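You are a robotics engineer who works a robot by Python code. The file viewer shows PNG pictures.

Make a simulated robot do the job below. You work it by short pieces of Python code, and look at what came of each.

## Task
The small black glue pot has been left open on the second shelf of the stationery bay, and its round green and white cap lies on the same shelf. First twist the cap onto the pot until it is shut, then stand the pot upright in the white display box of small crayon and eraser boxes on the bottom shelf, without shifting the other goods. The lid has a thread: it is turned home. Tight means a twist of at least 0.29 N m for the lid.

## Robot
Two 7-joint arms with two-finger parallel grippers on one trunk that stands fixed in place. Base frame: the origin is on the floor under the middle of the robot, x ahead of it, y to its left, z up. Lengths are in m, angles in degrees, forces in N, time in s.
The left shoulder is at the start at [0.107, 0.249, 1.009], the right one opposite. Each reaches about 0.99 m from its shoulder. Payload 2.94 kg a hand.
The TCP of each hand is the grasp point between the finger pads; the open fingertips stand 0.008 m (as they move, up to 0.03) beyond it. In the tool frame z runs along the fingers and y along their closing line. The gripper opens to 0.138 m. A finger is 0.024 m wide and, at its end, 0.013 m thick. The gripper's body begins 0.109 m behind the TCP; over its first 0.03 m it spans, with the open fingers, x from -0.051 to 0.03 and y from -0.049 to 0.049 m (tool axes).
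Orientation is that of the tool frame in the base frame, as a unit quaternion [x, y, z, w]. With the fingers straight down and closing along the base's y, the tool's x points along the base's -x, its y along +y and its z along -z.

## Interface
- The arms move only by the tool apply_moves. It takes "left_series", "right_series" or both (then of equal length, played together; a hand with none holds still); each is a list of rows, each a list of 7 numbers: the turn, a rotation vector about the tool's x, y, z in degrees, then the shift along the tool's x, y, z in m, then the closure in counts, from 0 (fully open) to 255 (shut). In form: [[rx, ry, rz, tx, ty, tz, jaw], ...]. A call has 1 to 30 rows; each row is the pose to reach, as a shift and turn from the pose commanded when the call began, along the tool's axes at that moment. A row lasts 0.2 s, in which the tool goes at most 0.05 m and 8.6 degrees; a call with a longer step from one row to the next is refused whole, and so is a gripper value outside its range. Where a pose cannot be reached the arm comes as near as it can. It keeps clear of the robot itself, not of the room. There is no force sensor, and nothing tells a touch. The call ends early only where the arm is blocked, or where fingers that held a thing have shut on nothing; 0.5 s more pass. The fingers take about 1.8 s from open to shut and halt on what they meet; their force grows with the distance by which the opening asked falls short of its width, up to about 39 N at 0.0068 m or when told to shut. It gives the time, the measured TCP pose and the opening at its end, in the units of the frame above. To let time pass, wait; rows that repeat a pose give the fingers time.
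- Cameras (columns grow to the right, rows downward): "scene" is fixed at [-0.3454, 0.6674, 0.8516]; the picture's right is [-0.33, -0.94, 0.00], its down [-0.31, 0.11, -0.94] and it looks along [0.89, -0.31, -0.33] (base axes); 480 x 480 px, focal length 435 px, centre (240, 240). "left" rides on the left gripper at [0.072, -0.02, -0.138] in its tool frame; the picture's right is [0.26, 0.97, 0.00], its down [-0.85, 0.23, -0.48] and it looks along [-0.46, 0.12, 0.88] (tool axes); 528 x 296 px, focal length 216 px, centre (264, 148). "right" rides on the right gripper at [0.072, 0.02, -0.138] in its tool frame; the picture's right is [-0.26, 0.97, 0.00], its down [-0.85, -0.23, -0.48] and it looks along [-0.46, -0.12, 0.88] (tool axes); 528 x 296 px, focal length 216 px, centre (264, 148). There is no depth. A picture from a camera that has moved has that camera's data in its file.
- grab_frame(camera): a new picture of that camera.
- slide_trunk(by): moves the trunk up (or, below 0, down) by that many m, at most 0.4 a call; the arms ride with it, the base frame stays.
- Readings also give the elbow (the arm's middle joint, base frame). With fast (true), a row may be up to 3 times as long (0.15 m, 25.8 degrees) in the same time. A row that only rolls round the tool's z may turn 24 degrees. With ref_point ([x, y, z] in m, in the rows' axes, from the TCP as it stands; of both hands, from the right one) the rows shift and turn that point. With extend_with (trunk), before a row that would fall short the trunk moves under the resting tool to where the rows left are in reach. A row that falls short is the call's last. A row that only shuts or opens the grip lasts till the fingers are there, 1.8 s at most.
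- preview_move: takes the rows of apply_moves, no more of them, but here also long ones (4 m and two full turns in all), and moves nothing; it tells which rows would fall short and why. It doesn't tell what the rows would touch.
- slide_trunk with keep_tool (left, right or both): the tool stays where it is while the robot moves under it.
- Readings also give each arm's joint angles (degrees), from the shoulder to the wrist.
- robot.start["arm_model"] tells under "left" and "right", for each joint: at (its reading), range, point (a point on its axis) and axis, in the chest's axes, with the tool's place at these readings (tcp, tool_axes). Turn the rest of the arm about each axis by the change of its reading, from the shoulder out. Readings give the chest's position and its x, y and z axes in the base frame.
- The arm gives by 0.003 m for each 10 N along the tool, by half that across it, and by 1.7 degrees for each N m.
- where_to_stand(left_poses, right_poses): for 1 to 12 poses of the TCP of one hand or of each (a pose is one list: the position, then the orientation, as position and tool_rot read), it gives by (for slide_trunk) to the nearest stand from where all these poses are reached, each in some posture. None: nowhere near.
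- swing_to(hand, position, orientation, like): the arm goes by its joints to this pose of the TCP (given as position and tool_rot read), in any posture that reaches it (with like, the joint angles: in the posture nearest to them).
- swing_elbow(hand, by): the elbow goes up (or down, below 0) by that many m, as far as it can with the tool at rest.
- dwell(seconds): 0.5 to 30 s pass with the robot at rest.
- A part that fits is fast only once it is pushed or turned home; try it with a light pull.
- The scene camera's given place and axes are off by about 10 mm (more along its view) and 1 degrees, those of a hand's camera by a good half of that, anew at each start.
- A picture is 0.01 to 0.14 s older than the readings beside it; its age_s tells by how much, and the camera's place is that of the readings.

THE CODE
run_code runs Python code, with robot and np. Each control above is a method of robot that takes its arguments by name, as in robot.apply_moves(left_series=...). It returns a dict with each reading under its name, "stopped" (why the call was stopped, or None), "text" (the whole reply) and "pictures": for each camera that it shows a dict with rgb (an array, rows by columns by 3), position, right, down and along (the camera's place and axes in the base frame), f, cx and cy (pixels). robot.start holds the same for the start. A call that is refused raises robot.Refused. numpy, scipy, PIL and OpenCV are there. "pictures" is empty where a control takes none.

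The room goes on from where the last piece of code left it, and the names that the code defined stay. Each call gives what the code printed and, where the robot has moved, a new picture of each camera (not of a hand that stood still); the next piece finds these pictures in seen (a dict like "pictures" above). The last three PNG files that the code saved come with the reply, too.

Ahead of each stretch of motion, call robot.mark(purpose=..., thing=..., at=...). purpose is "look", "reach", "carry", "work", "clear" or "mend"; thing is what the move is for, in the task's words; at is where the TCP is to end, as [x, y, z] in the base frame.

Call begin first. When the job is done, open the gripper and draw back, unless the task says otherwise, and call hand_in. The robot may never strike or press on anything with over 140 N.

Request:
begin()

```text
The code runs in /workdir/runs/start0.
time_s: 0.0
left_position: [0.4468, 0.4892, 0.8755]
left_tool_rot: [0.0, 1.0, 0.0, 0.001]
left_finger_gap: 0.1381
left_joint angles: [9.0, 84.0, 31.6, 127.9, 101.9, -114.9, 41.1]
left_elbow: [0.1479, 0.6213, 0.9791]
right_position: [0.5036, 0.0775, 0.9282]
right_tool_rot: [0.001, 1.0, -0.001, -0.001]
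right_finger_gap: 0.1376
right_joint angles: [100.3, 26.1, -46.5, 111.2, 99.1, -114.9, 107.5]
right_elbow: [0.5074, -0.2481, 1.035]
trunk travel left (down, up): [-0.185, 0.549]
chest position: [0.0841, 0.0012, 1.013]
chest axes: [[0.9723, -0.0001, -0.2336], [0.0, 1.0, -0.0004], [0.2336, 0.0004, 0.9723]]
at 0 s; pictures: scene, right, left
```

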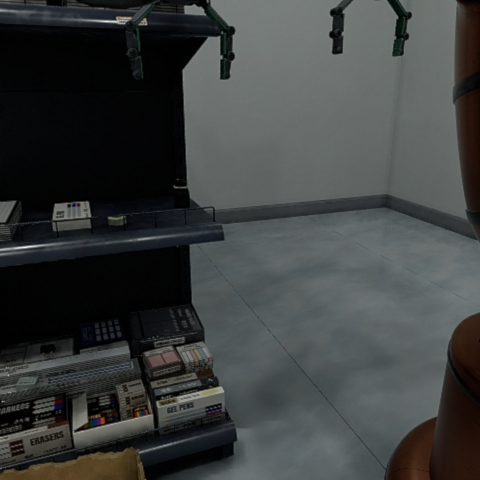

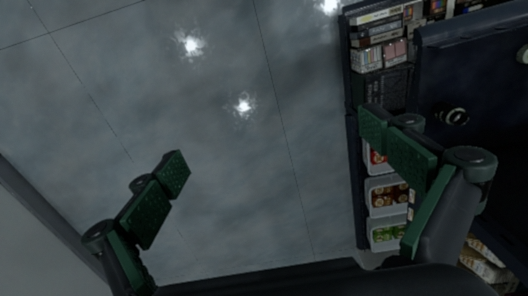

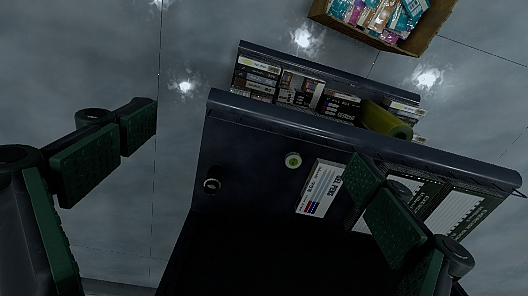

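```python
from PIL import Image
import cv2
s=robot.start
print(s.keys())
print(s['text'])
for k,p in s['pictures'].items():
    print(k,{a:b for a,b in p.items() if a!='rgb'})
print(s['arm_model'])
def show(p,name,box=None,sc=3,g=0.55):
    im=p['rgb'] if isinstance(p,dict) else p
    im=np.asarray(im)
    if box: im=im[box[1]:box[3],box[0]:box[2]]
    im=(255*(im/255.)**g).astype(np.uint8)
    im=cv2.resize(im,None,fx=sc,fy=sc,interpolation=cv2.INTER_CUBIC)
    Image.fromarray(im).save(name)
P0=s['pictures']
show(P0['scene'],'a.png',sc=2.5)
show(P0['left'],'b.png',sc=3)
show(P0['right'],'c.png',sc=3)
```

```text
dict_keys(['stopped', 'text', 'time_s', 'left_position', 'left_tool_rot', 'left_finger_gap', 'left_joint angles', 'left_elbow', 'right_position', 'right_tool_rot', 'right_finger_gap', 'right_joint angles', 'right_elbow', 'trunk travel left (down, up)', 'chest position', 'chest axes', 'pictures', 'arm_model'])
time_s: 0.0
left_position: [0.4468, 0.4892, 0.8755]
left_tool_rot: [0.0, 1.0, 0.0, 0.001]
left_finger_gap: 0.1381
left_joint angles: [9.0, 84.0, 31.6, 127.9, 101.9, -114.9, 41.1]
left_elbow: [0.1479, 0.6213, 0.9791]
right_position: [0.5036, 0.0775, 0.9282]
right_tool_rot: [0.001, 1.0, -0.001, -0.001]
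right_finger_gap: 0.1376
right_joint angles: [100.3, 26.1, -46.5, 111.2, 99.1, -114.9, 107.5]
right_elbow: [0.5074, -0.2481, 1.035]
trunk travel left (down, up): [-0.185, 0.549]
chest position: [0.0841, 0.0012, 1.013]
chest axes: [[0.9723, -0.0001, -0.2336], [0.0, 1.0, -0.0004], [0.2336, 0.0004, 0.9723]]
scene {'position': array([-0.3454,  0.6674,  0.8516]), 'right': array([-0.3295, -0.9441,  0.    ]), 'down': array([-0.3096,  0.1081, -0.9447]), 'along': array([ 0.8919, -0.3113, -0.328 ]), 'f': 435.4, 'cx': 240.0, 'cy': 240.0, 'age_s': 0.054}
right {'position': array([0.4309, 0.0959, 1.0656]), 'right': array([2.617e-01, 9.651e-01, 9.000e-04]), 'down': array([ 0.8486, -0.2306,  0.4761]), 'along': array([ 0.4597, -0.1239, -0.8793]), 'f': 216.4, 'cx': 264.0, 'cy': 148.0, 'age_s': 0.031}
left {'position': array([0.3747, 0.4701, 1.0132]), 'right': array([-2.617e-01,  9.652e-01,  7.000e-04]), 'down': array([0.8495, 0.23  , 0.4748]), 'along': array([ 0.4581,  0.1249, -0.8801]), 'f': 216.4, 'cx': 264.0, 'cy': 148.0, 'age_s': 0.043}
{'left': {'at': [9.04, 84.02, 31.63, 127.88, 101.9, -114.92, 41.12], 'range': [[-66.0, 170.0], [-23.0, 147.0], [-147.0, 147.0], [2.0, 144.0], [-164.0, 164.0], [-115.0, 115.0], [-172.0, 172.0]], 'point': [[0.0196, 0.1745, 0.0001], [0.023, 0.2484, 0.0004], [0.0299, 0.3599, -0.0107], [0.0704, 0.6208, -0.0162], [0.1494, 0.58, 0.0568], [0.3242, 0.4891, 0.2006], [0.3371, 0.4891, 0.1471]], 'axis': [[0.0002, -0.9552, -0.2959], [0.9875, -0.0464, 0.1505], [-0.0618, -0.9932, 0.099], [0.6412, -0.1155, -0.7586], [-0.5658, 0.5966, -0.5691], [-0.6395, -0.7533, -0.1539], [-0.2336, -0.0004, 0.9723]], 'slides': [False, False, False, False, False, False, False], 'tcp': [0.3842, 0.4892, -0.0493], 'tool_axes': [[-0.9723, 0.0001, -0.2336], [0.0, 1.0, 0.0004], [0.2336, 0.0004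, -0.9723]]}, 'right': {'at': [100.28, 26.08, -46.49, 111.23, 99.13, -114.92, 107.51], 'range': [[-66.0, 170.0], [-23.0, 147.0], [-147.0, 147.0], [2.0, 144.0], [-164.0, 164.0], [-115.0, 115.0], [-172.0, 172.0]], 'point': [[0.0196, -0.1753, 0.0], [0.0411, -0.2417, 0.0246], [0.1503, -0.2524, 0.0487], [0.4046, -0.2493, 0.1193], [0.3929, -0.1462, 0.1692], [0.3681, 0.0767, 0.2651], [0.381, 0.0767, 0.2117]], 'axis': [[0.0, -0.9555, 0.2951], [0.1788, -0.2904, -0.9401], [0.9721, -0.0956, 0.2144], [-0.2344, -0.4449, 0.8643], [-0.364, 0.8646, 0.3463], [0.9272, 0.301, 0.2229], [0.2336, 0.0004, -0.9723]], 'slides': [False, False, False, False, False, False, False], 'tcp': [0.4282, 0.0768, 0.0153], 'tool_axes': [[-0.9723, -0.0001, -0.2336], [-0.0002, 1.0, 0.0004], [0.2336, 0.0004, -0.9723]]}}
at 0 s; pictures: a.png, b.png, c.png
```

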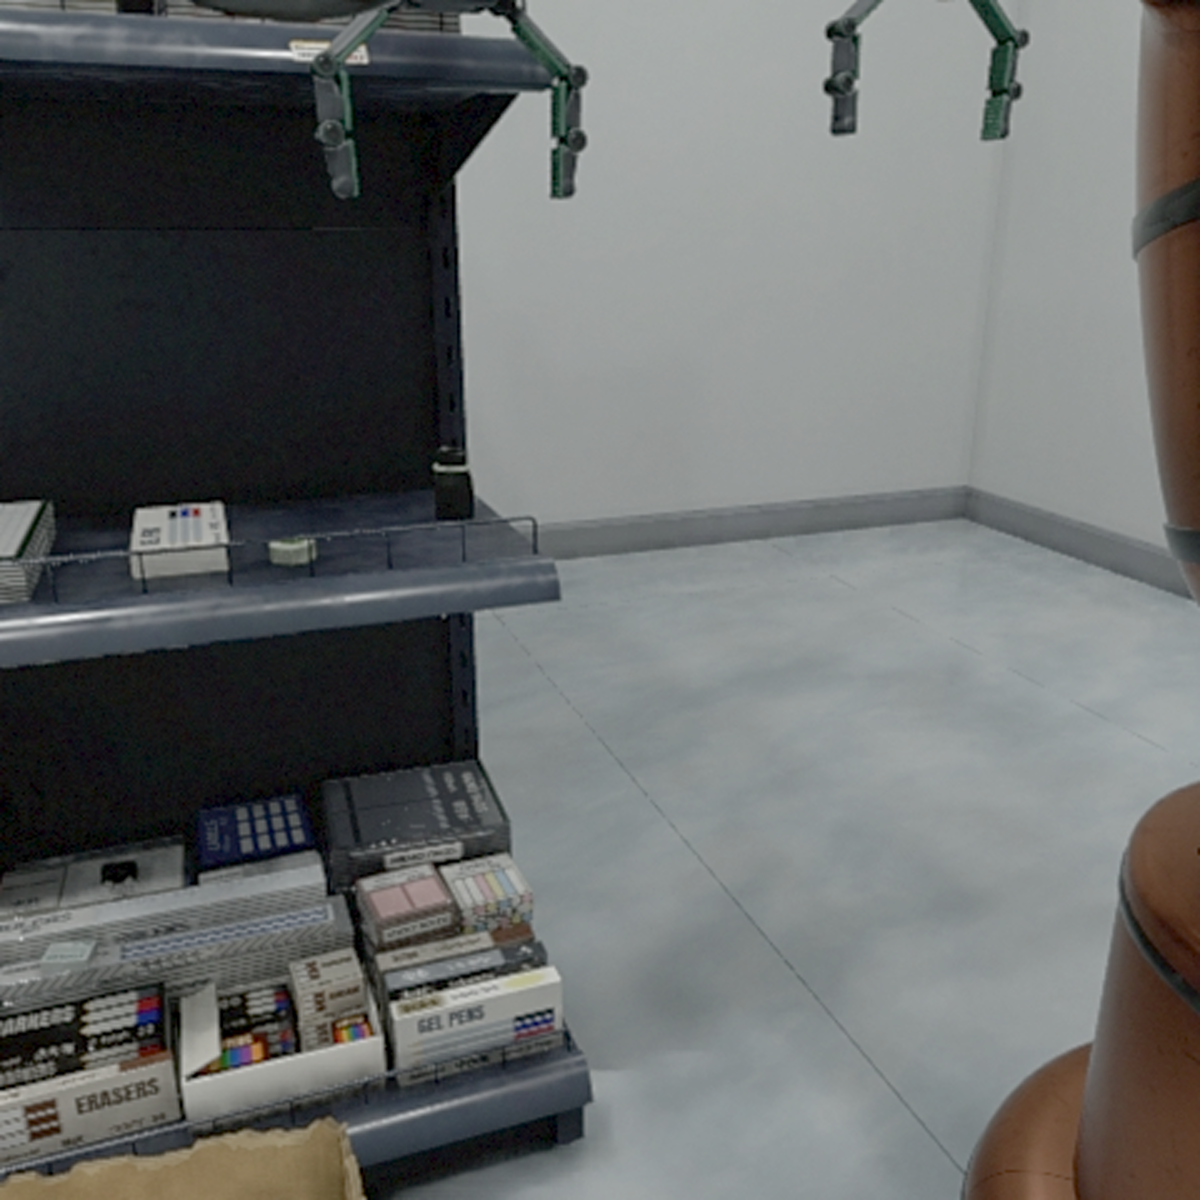

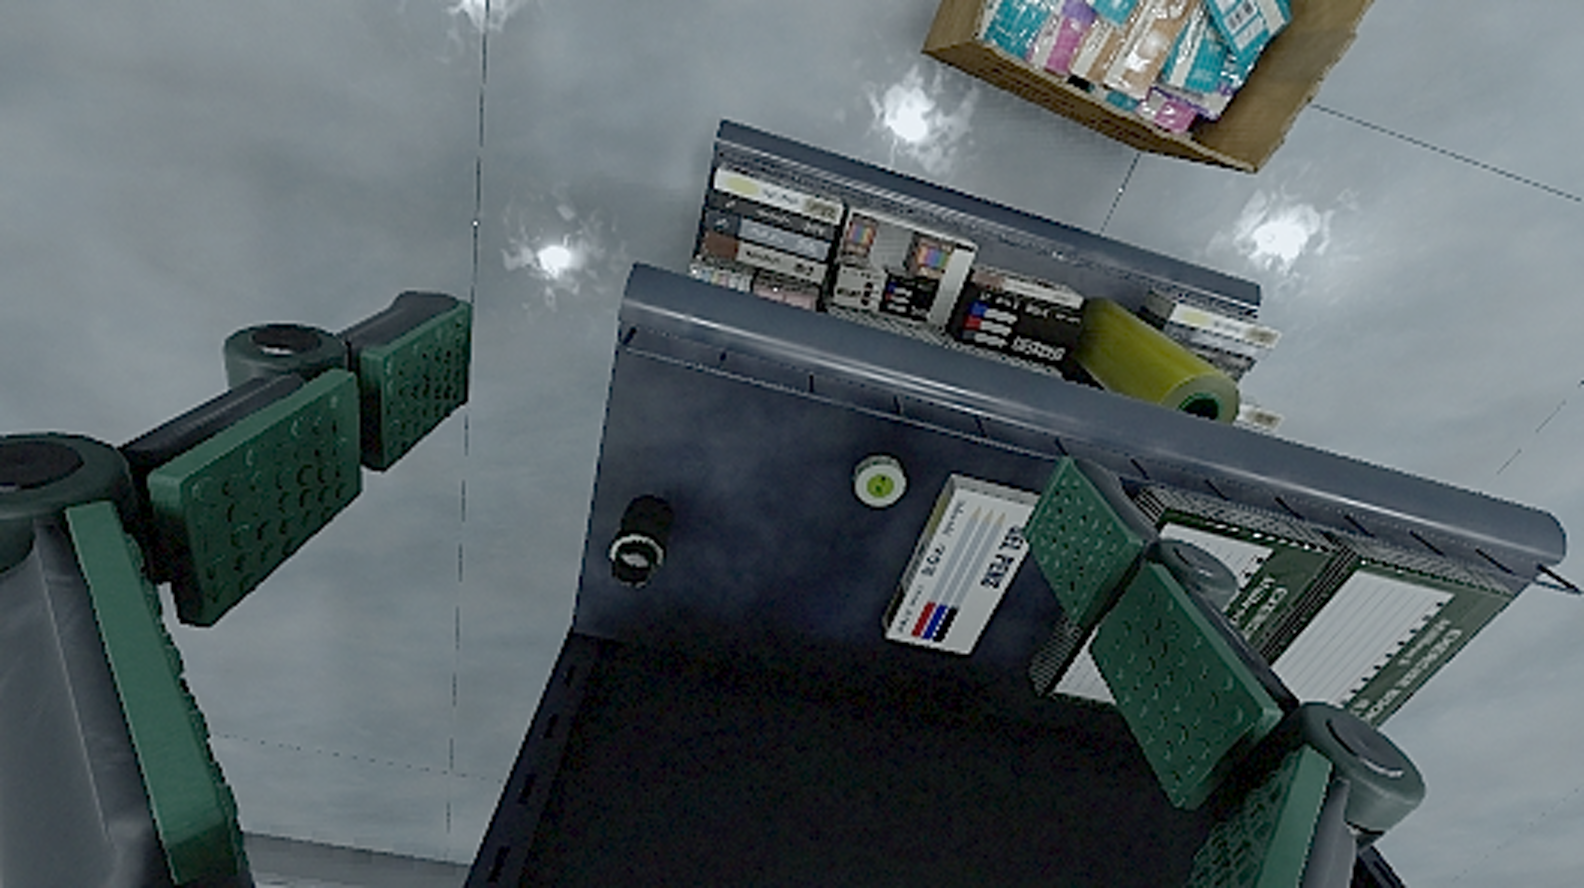

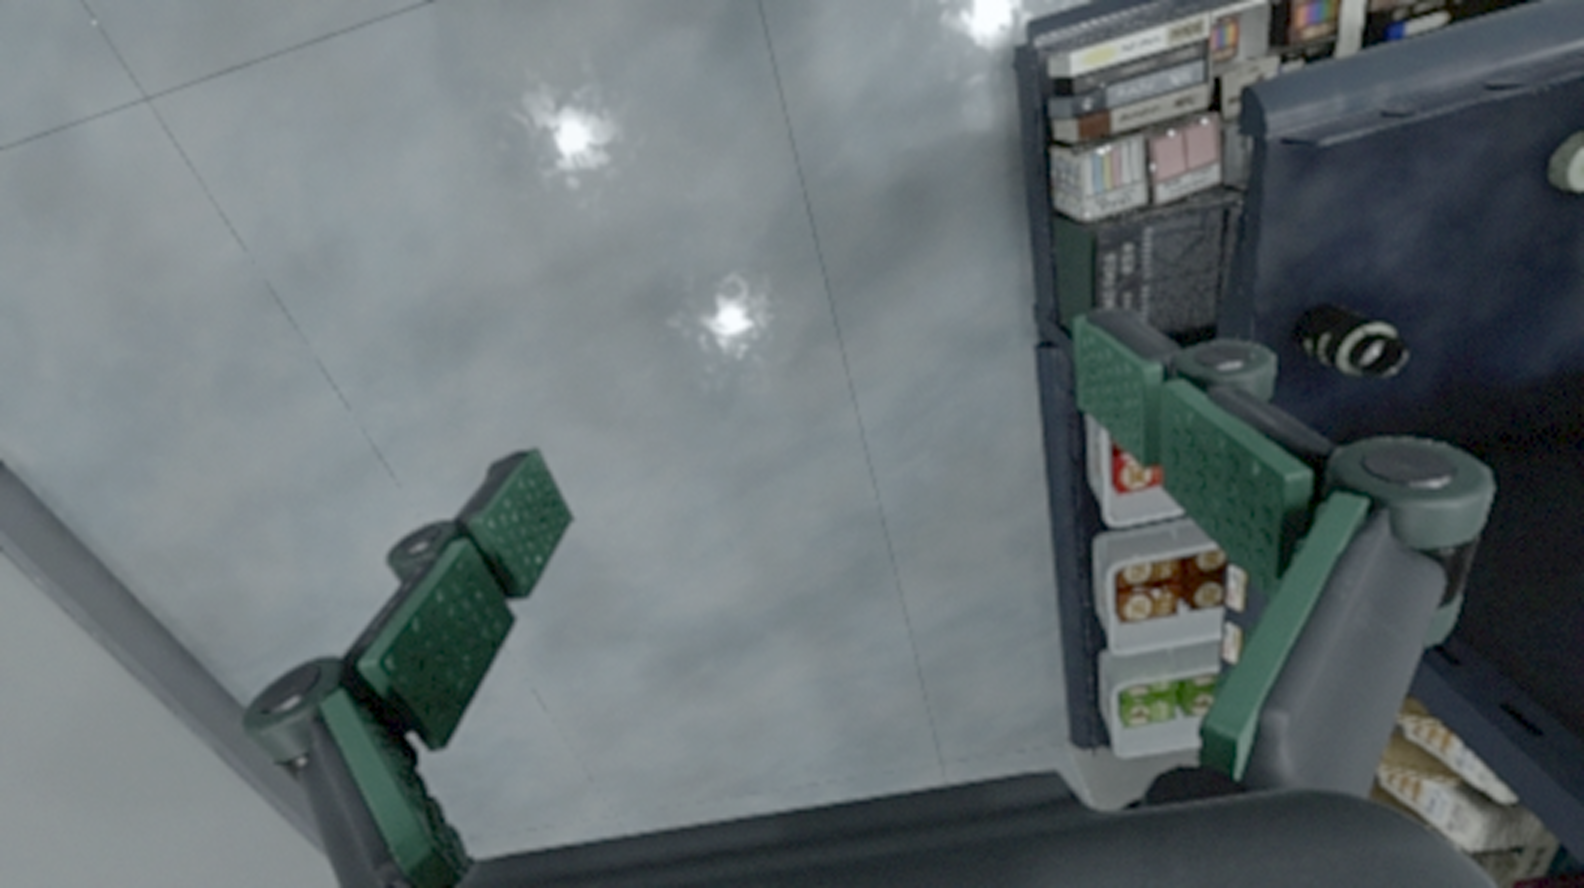

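```python
def avg(cam,n=6):
    ps=[robot.grab_frame(camera=cam)['pictures'][cam] for i in range(n)]
    p=dict(ps[-1]); p['rgb']=np.mean([np.asarray(q['rgb'],float) for q in ps],0)
    return p
A0={c:avg(c) for c in ['scene','left','right']}
def zoom(p,name,box,sc=10,g=0.55,step=10,pts=None):
    im=np.asarray(p['rgb'],float)[box[1]:box[3],box[0]:box[2]]
    im=(255*(np.clip(im,0,255)/255.)**g).astype(np.uint8)
    im=cv2.resize(im,None,fx=sc,fy=sc,interpolation=cv2.INTER_CUBIC)
    # continuous coords: pixel i covers [i,i+1]
    for u in range((box[0]//step+1)*step,box[2],step):
        x=int((u-box[0])*sc); cv2.line(im,(x,0),(x,8),(255,255,0),1); cv2.putText(im,str(u),(x-12,20),0,0.4,(255,255,0),1)
    for v in range((box[1]//step+1)*step,box[3],step):
        y=int((v-box[1])*sc); cv2.line(im,(0,y),(8,y),(255,255,0),1); cv2.putText(im,str(v),(10,y+4),0,0.4,(255,255,0),1)
    if pts is not None:
        for u,v in pts:
            if np.isfinite(u) and abs(u)<1e4 and abs(v)<1e4: cv2.circle(im,(int(round((u-box[0])*sc)),int(round((v-box[1])*sc))),1,(255,0,0),-1)
    Image.fromarray(im).save(name)
zoom(A0['scene'],'a.png',(90,165,235,255),sc=9)
zoom(A0['left'],'b.png',(180,80,330,220),sc=8)
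zoom(A0['right'],'c.png',(400,10,528,150),sc=8)
```

```text
at 0 s; pictures: a.png, b.png, c.png
```

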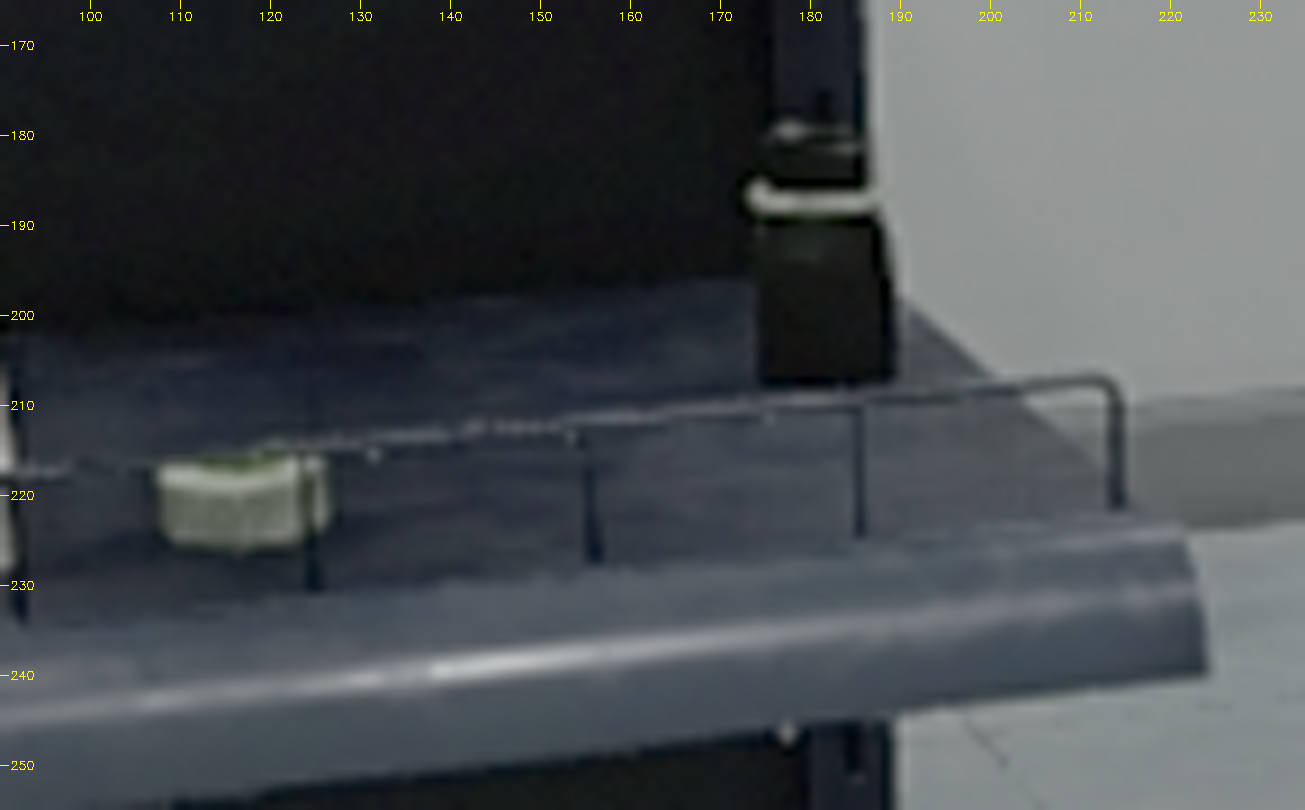

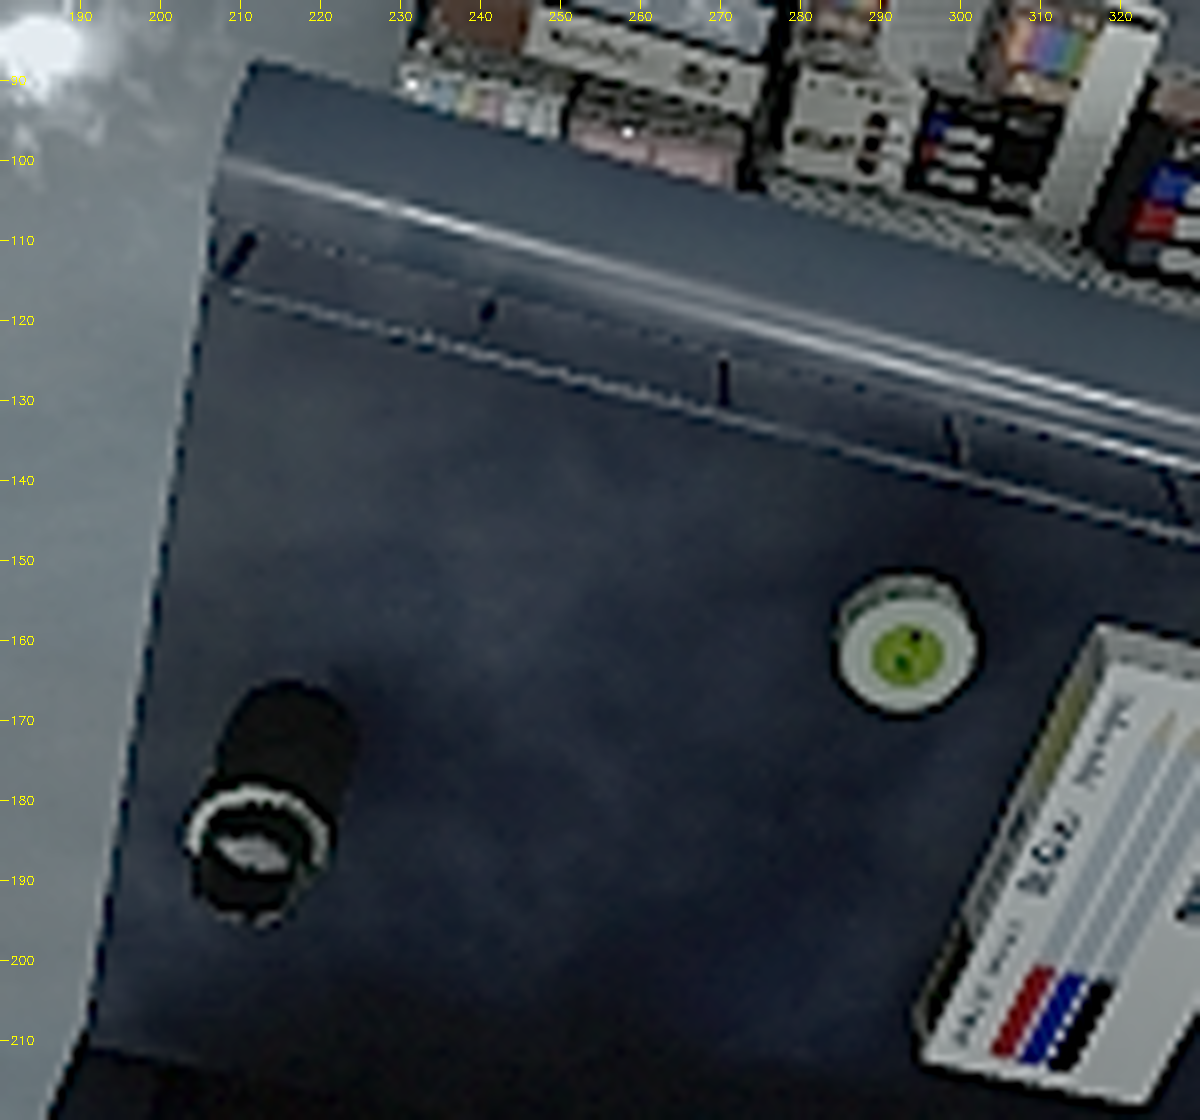

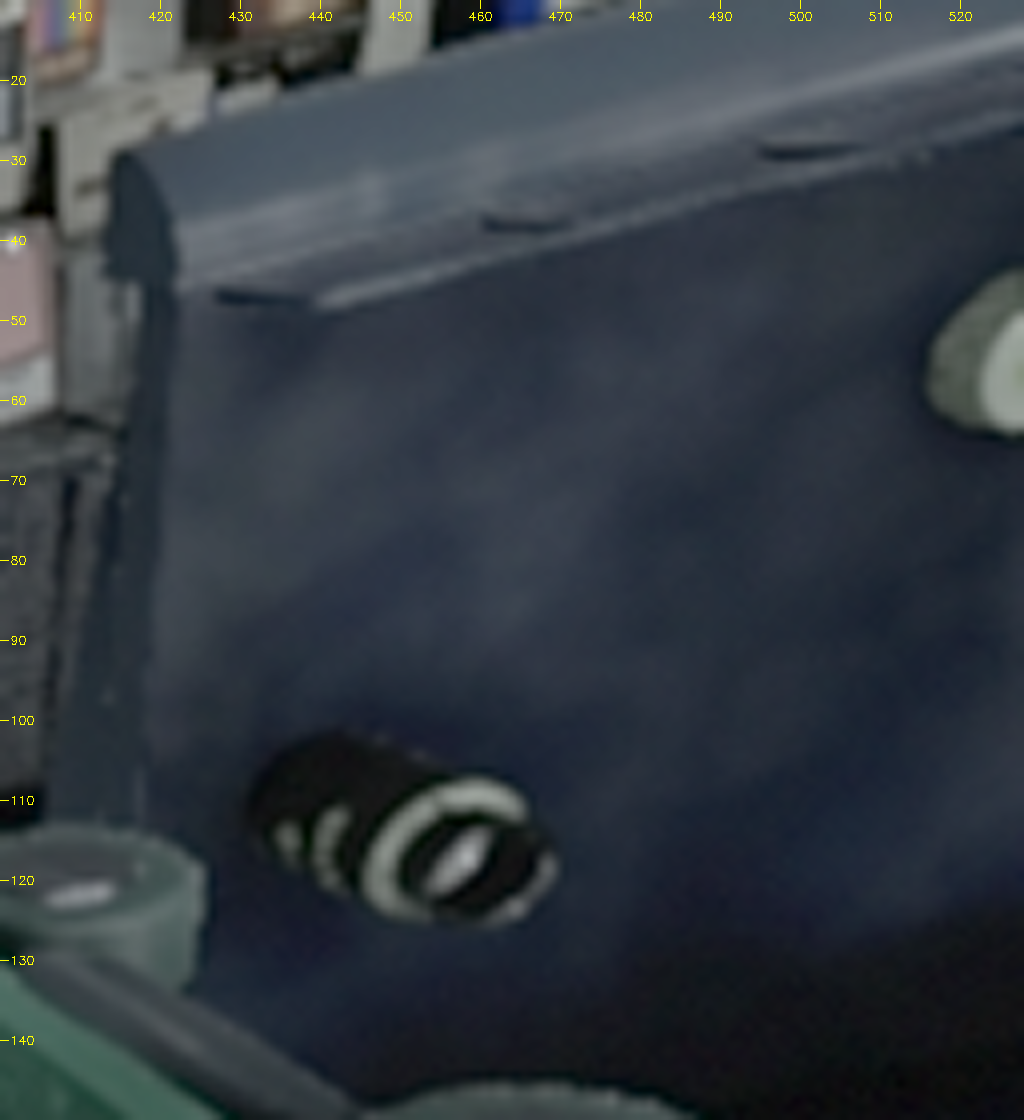

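```python
def ray(p,uv):
    d=p['along']+p['right']*(uv[0]-p['cx'])/p['f']+p['down']*(uv[1]-p['cy'])/p['f']
    return np.array(p['position']),d/np.linalg.norm(d)
def proj(p,X):
    d=np.atleast_2d(X)-p['position']
    z=d@p['along']
    return np.stack([p['cx']+p['f']*(d@p['right'])/z,p['cy']+p['f']*(d@p['down'])/z],-1)
def tri(obs):
    A=np.zeros((3,3));b=np.zeros(3)
    for p,uv in obs:
        o,d=ray(p,uv);M=np.eye(3)-np.outer(d,d);A+=M;b+=M@o
    X=np.linalg.solve(A,b)
    return X,[np.round(proj(p,X)[0]-uv,1).tolist() for p,uv in obs]
def onz(p,uv,z):
    o,d=ray(p,uv);return o+d*(z-o[2])/d[2]
np.set_printoptions(precision=4,suppress=True,linewidth=150)
S,L,R=A0['scene'],A0['left'],A0['right']
pts={'ring':[(S,(180.3,186.5)),(L,(212.3,185.3)),(R,(456,116))],
'top':[(S,(180,180.5)),(L,(211,188.7)),(R,(461.5,118.5))],
'potbase':[(S,(182,206.5)),(L,(216.5,172)),(R,(440.5,109.5))],
'cap':[(S,(117,216.8)),(L,(293.5,161.8))],
'post0b':[(S,(214.3,221.5)),(L,(211.5,109)),(R,(427,47))],
'post0t':[(S,(213.3,207)),(L,(207,115.5)),(R,(439,48))],
'post1b':[(S,(185.6,224.7)),(L,(241.3,117)),(R,(460,37.8))],
'post2b':[(S,(156.2,227.7)),(L,(270.3,124.5)),(R,(494.7,28.6))],
'post3b':[(S,(125,231)),(L,(298.5,132))],
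'back':[(S,(186,195.3)),(L,(191,210.6))],
}
for k,o in pts.items(): print(k,*tri(o), tri(o[1:])[0] if len(o)>2 else '')
zoom(S,'a.png',(40,320,250,480),sc=6)
zoom(L,'b.png',(225,30,365,130),sc=9)
zoom(S,'c.png',(60,0,260,110),sc=6)
```

```text
ring [0.6956 0.4493 0.6264] [[3.9, -0.7], [5.1, 0.3], [-0.9, 1.3]] [0.6849 0.4392 0.641 ]
top [0.6948 0.4492 0.6411] [[4.1, -0.5], [5.2, 0.8], [-0.9, 0.9]] [0.6845 0.4392 0.6545]
potbase [0.6957 0.4489 0.5769] [[3.2, -1.1], [4.6, 0.8], [-2.0, 0.4]] [0.6846 0.4392 0.5949]
cap [0.6187 0.6136 0.5819] [[2.6, 0.9], [2.1, 1.3]] 
post0b [0.5449 0.4099 0.5754] [[3.0, -0.7], [3.6, 2.4], [-1.2, -0.8]] [0.541  0.4039 0.5865]
post0t [0.546  0.4101 0.6091] [[3.5, -1.1], [4.8, 2.0], [-1.5, -0.1]] [0.5413 0.403  0.6221]
post1b [0.5458 0.4742 0.5735] [[3.2, -0.4], [3.6, 2.0], [-1.3, -0.3]] [0.5416 0.4664 0.5855]
post2b [0.5465 0.5386 0.5726] [[2.9, -0.1], [3.2, 1.8], [-1.6, -0.3]] [0.5423 0.5296 0.5847]
post3b [0.5479 0.6034 0.5696] [[3.0, 0.8], [2.4, 1.4]] 
back [0.8592 0.3995 0.5618] [[4.0, 0.2], [3.8, 1.6]]
at 0 s; pictures: a.png, b.png, c.png
```

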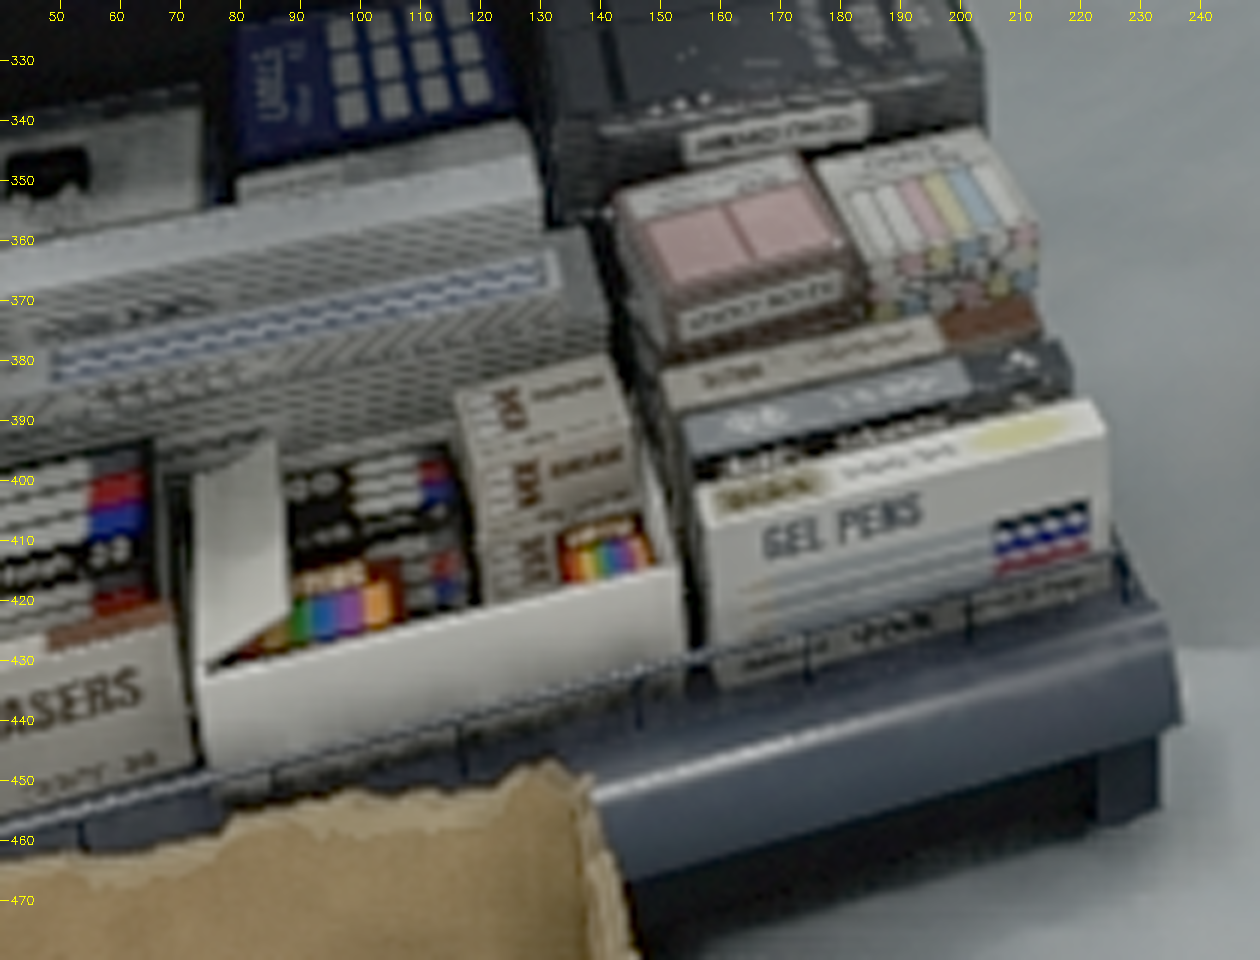

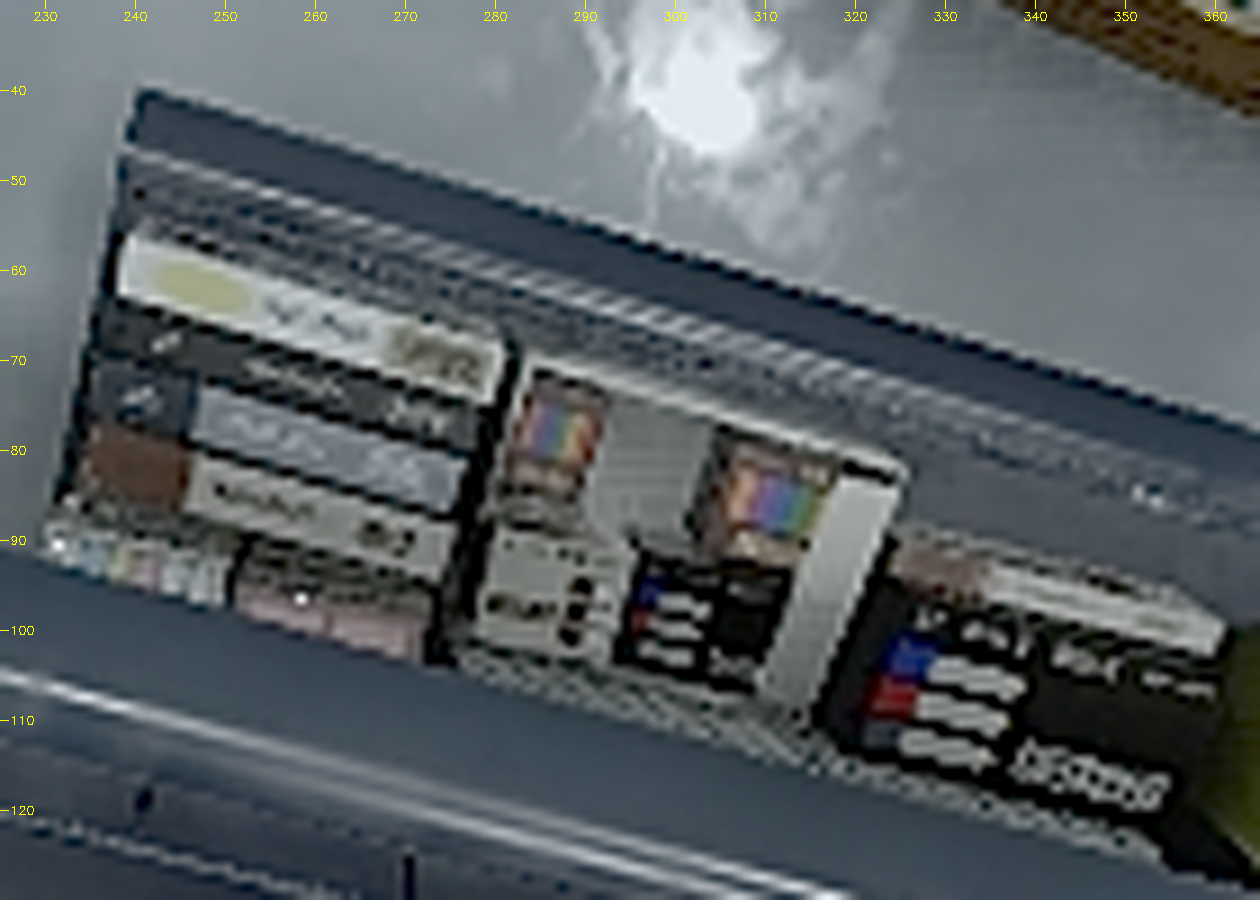

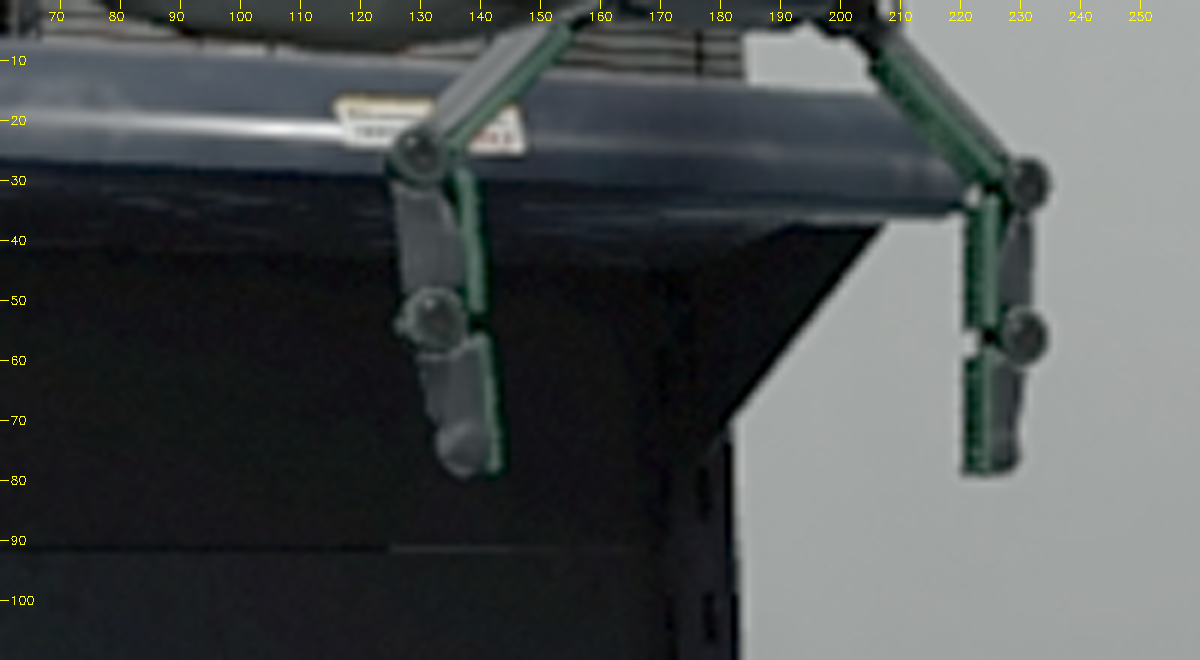

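```python
zoom(L,'a.png',(40,85,170,220),sc=8)
zoom(L,'b.png',(330,140,460,280),sc=8)
zoom(S,'c.png',(320,0,420,70),sc=10)
```

```text
at 0 s; pictures: a.png, b.png, c.png
```

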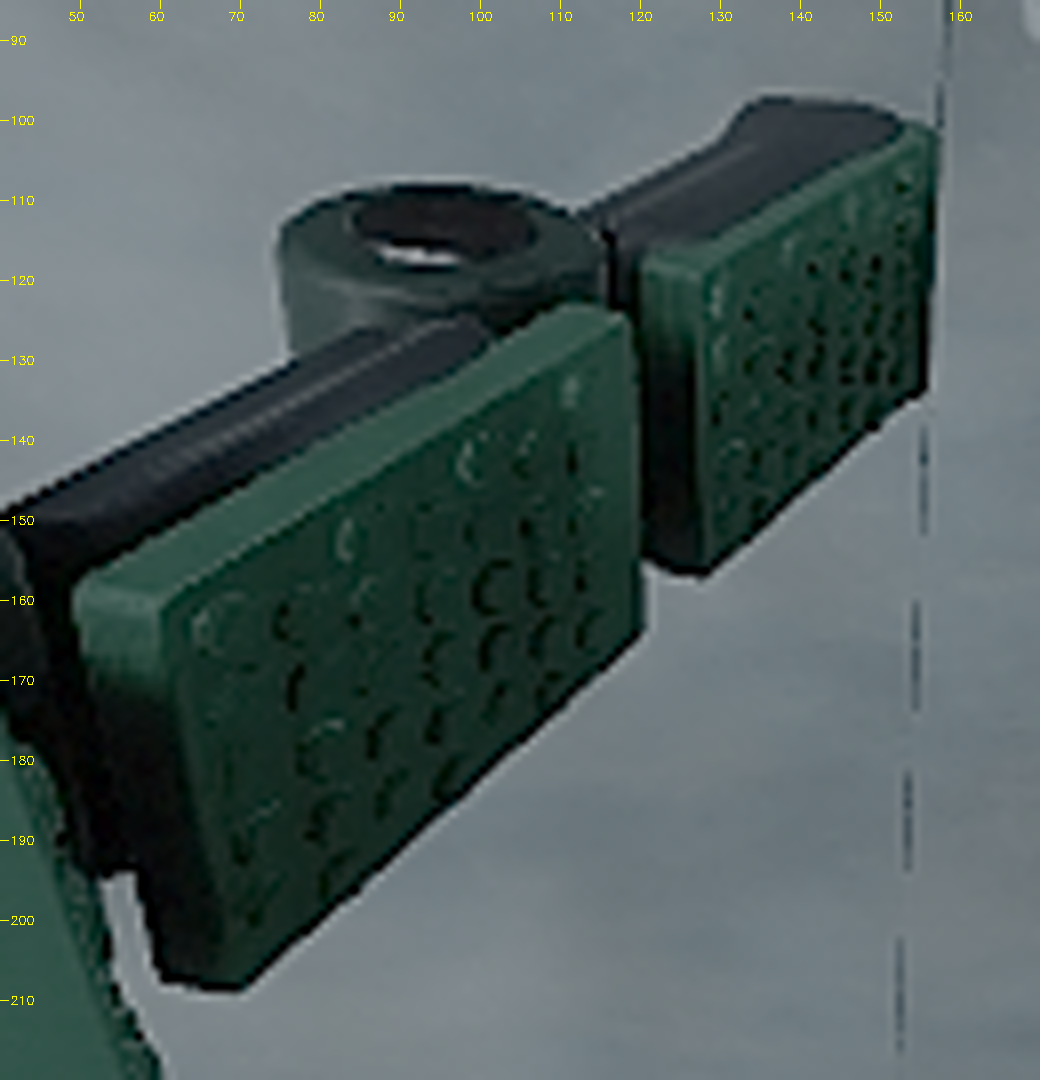

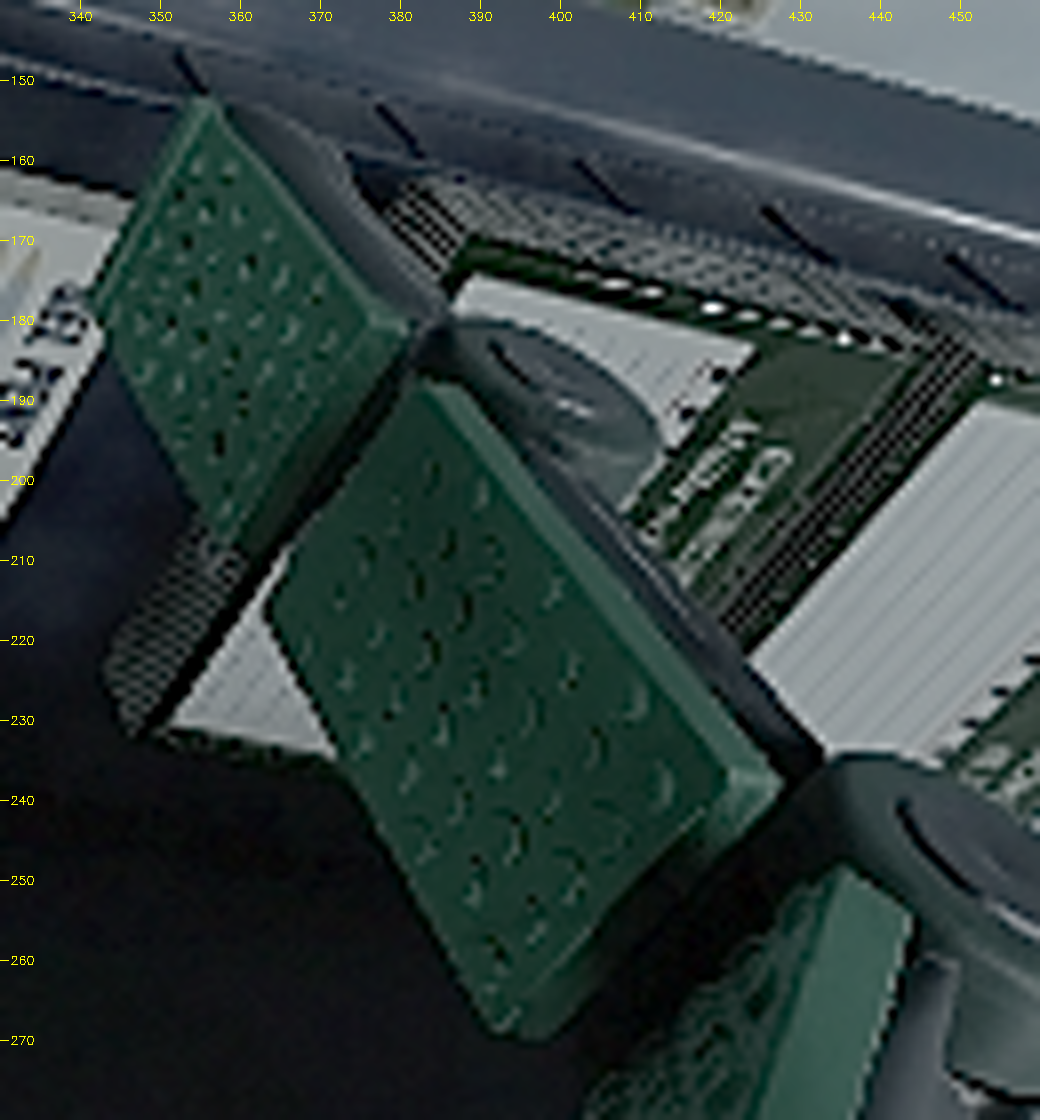

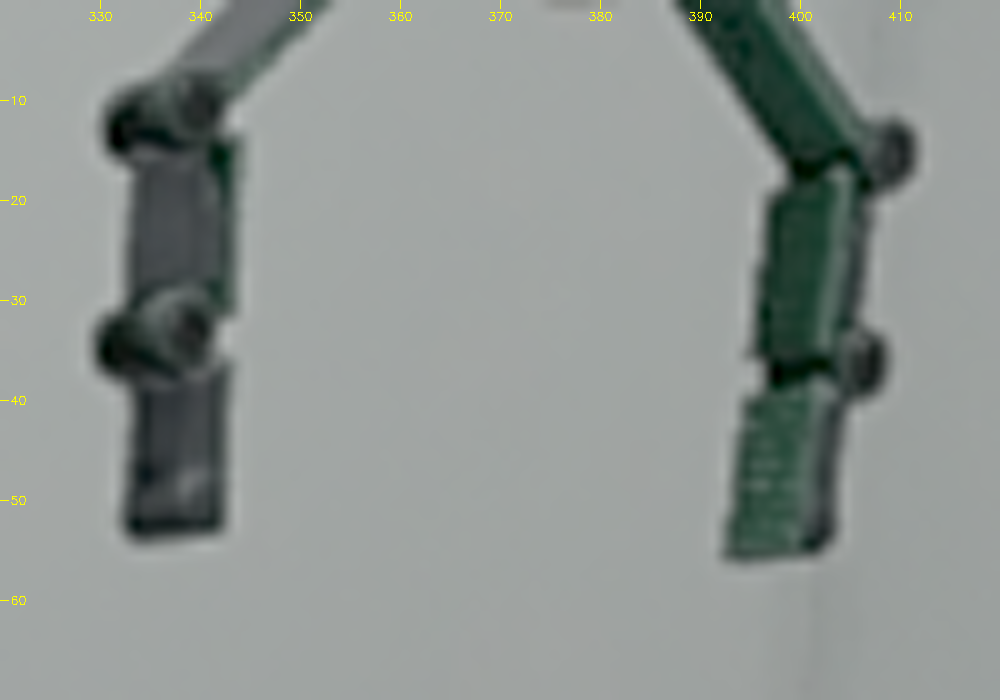

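```python
zoom(R,'a.png',(100,135,210,260),sc=8)
zoom(R,'b.png',(345,90,455,210),sc=8)
zoom(R,'c.png',(330,0,470,80),sc=9)
```

```text
at 0 s; pictures: a.png, b.png, c.png
```

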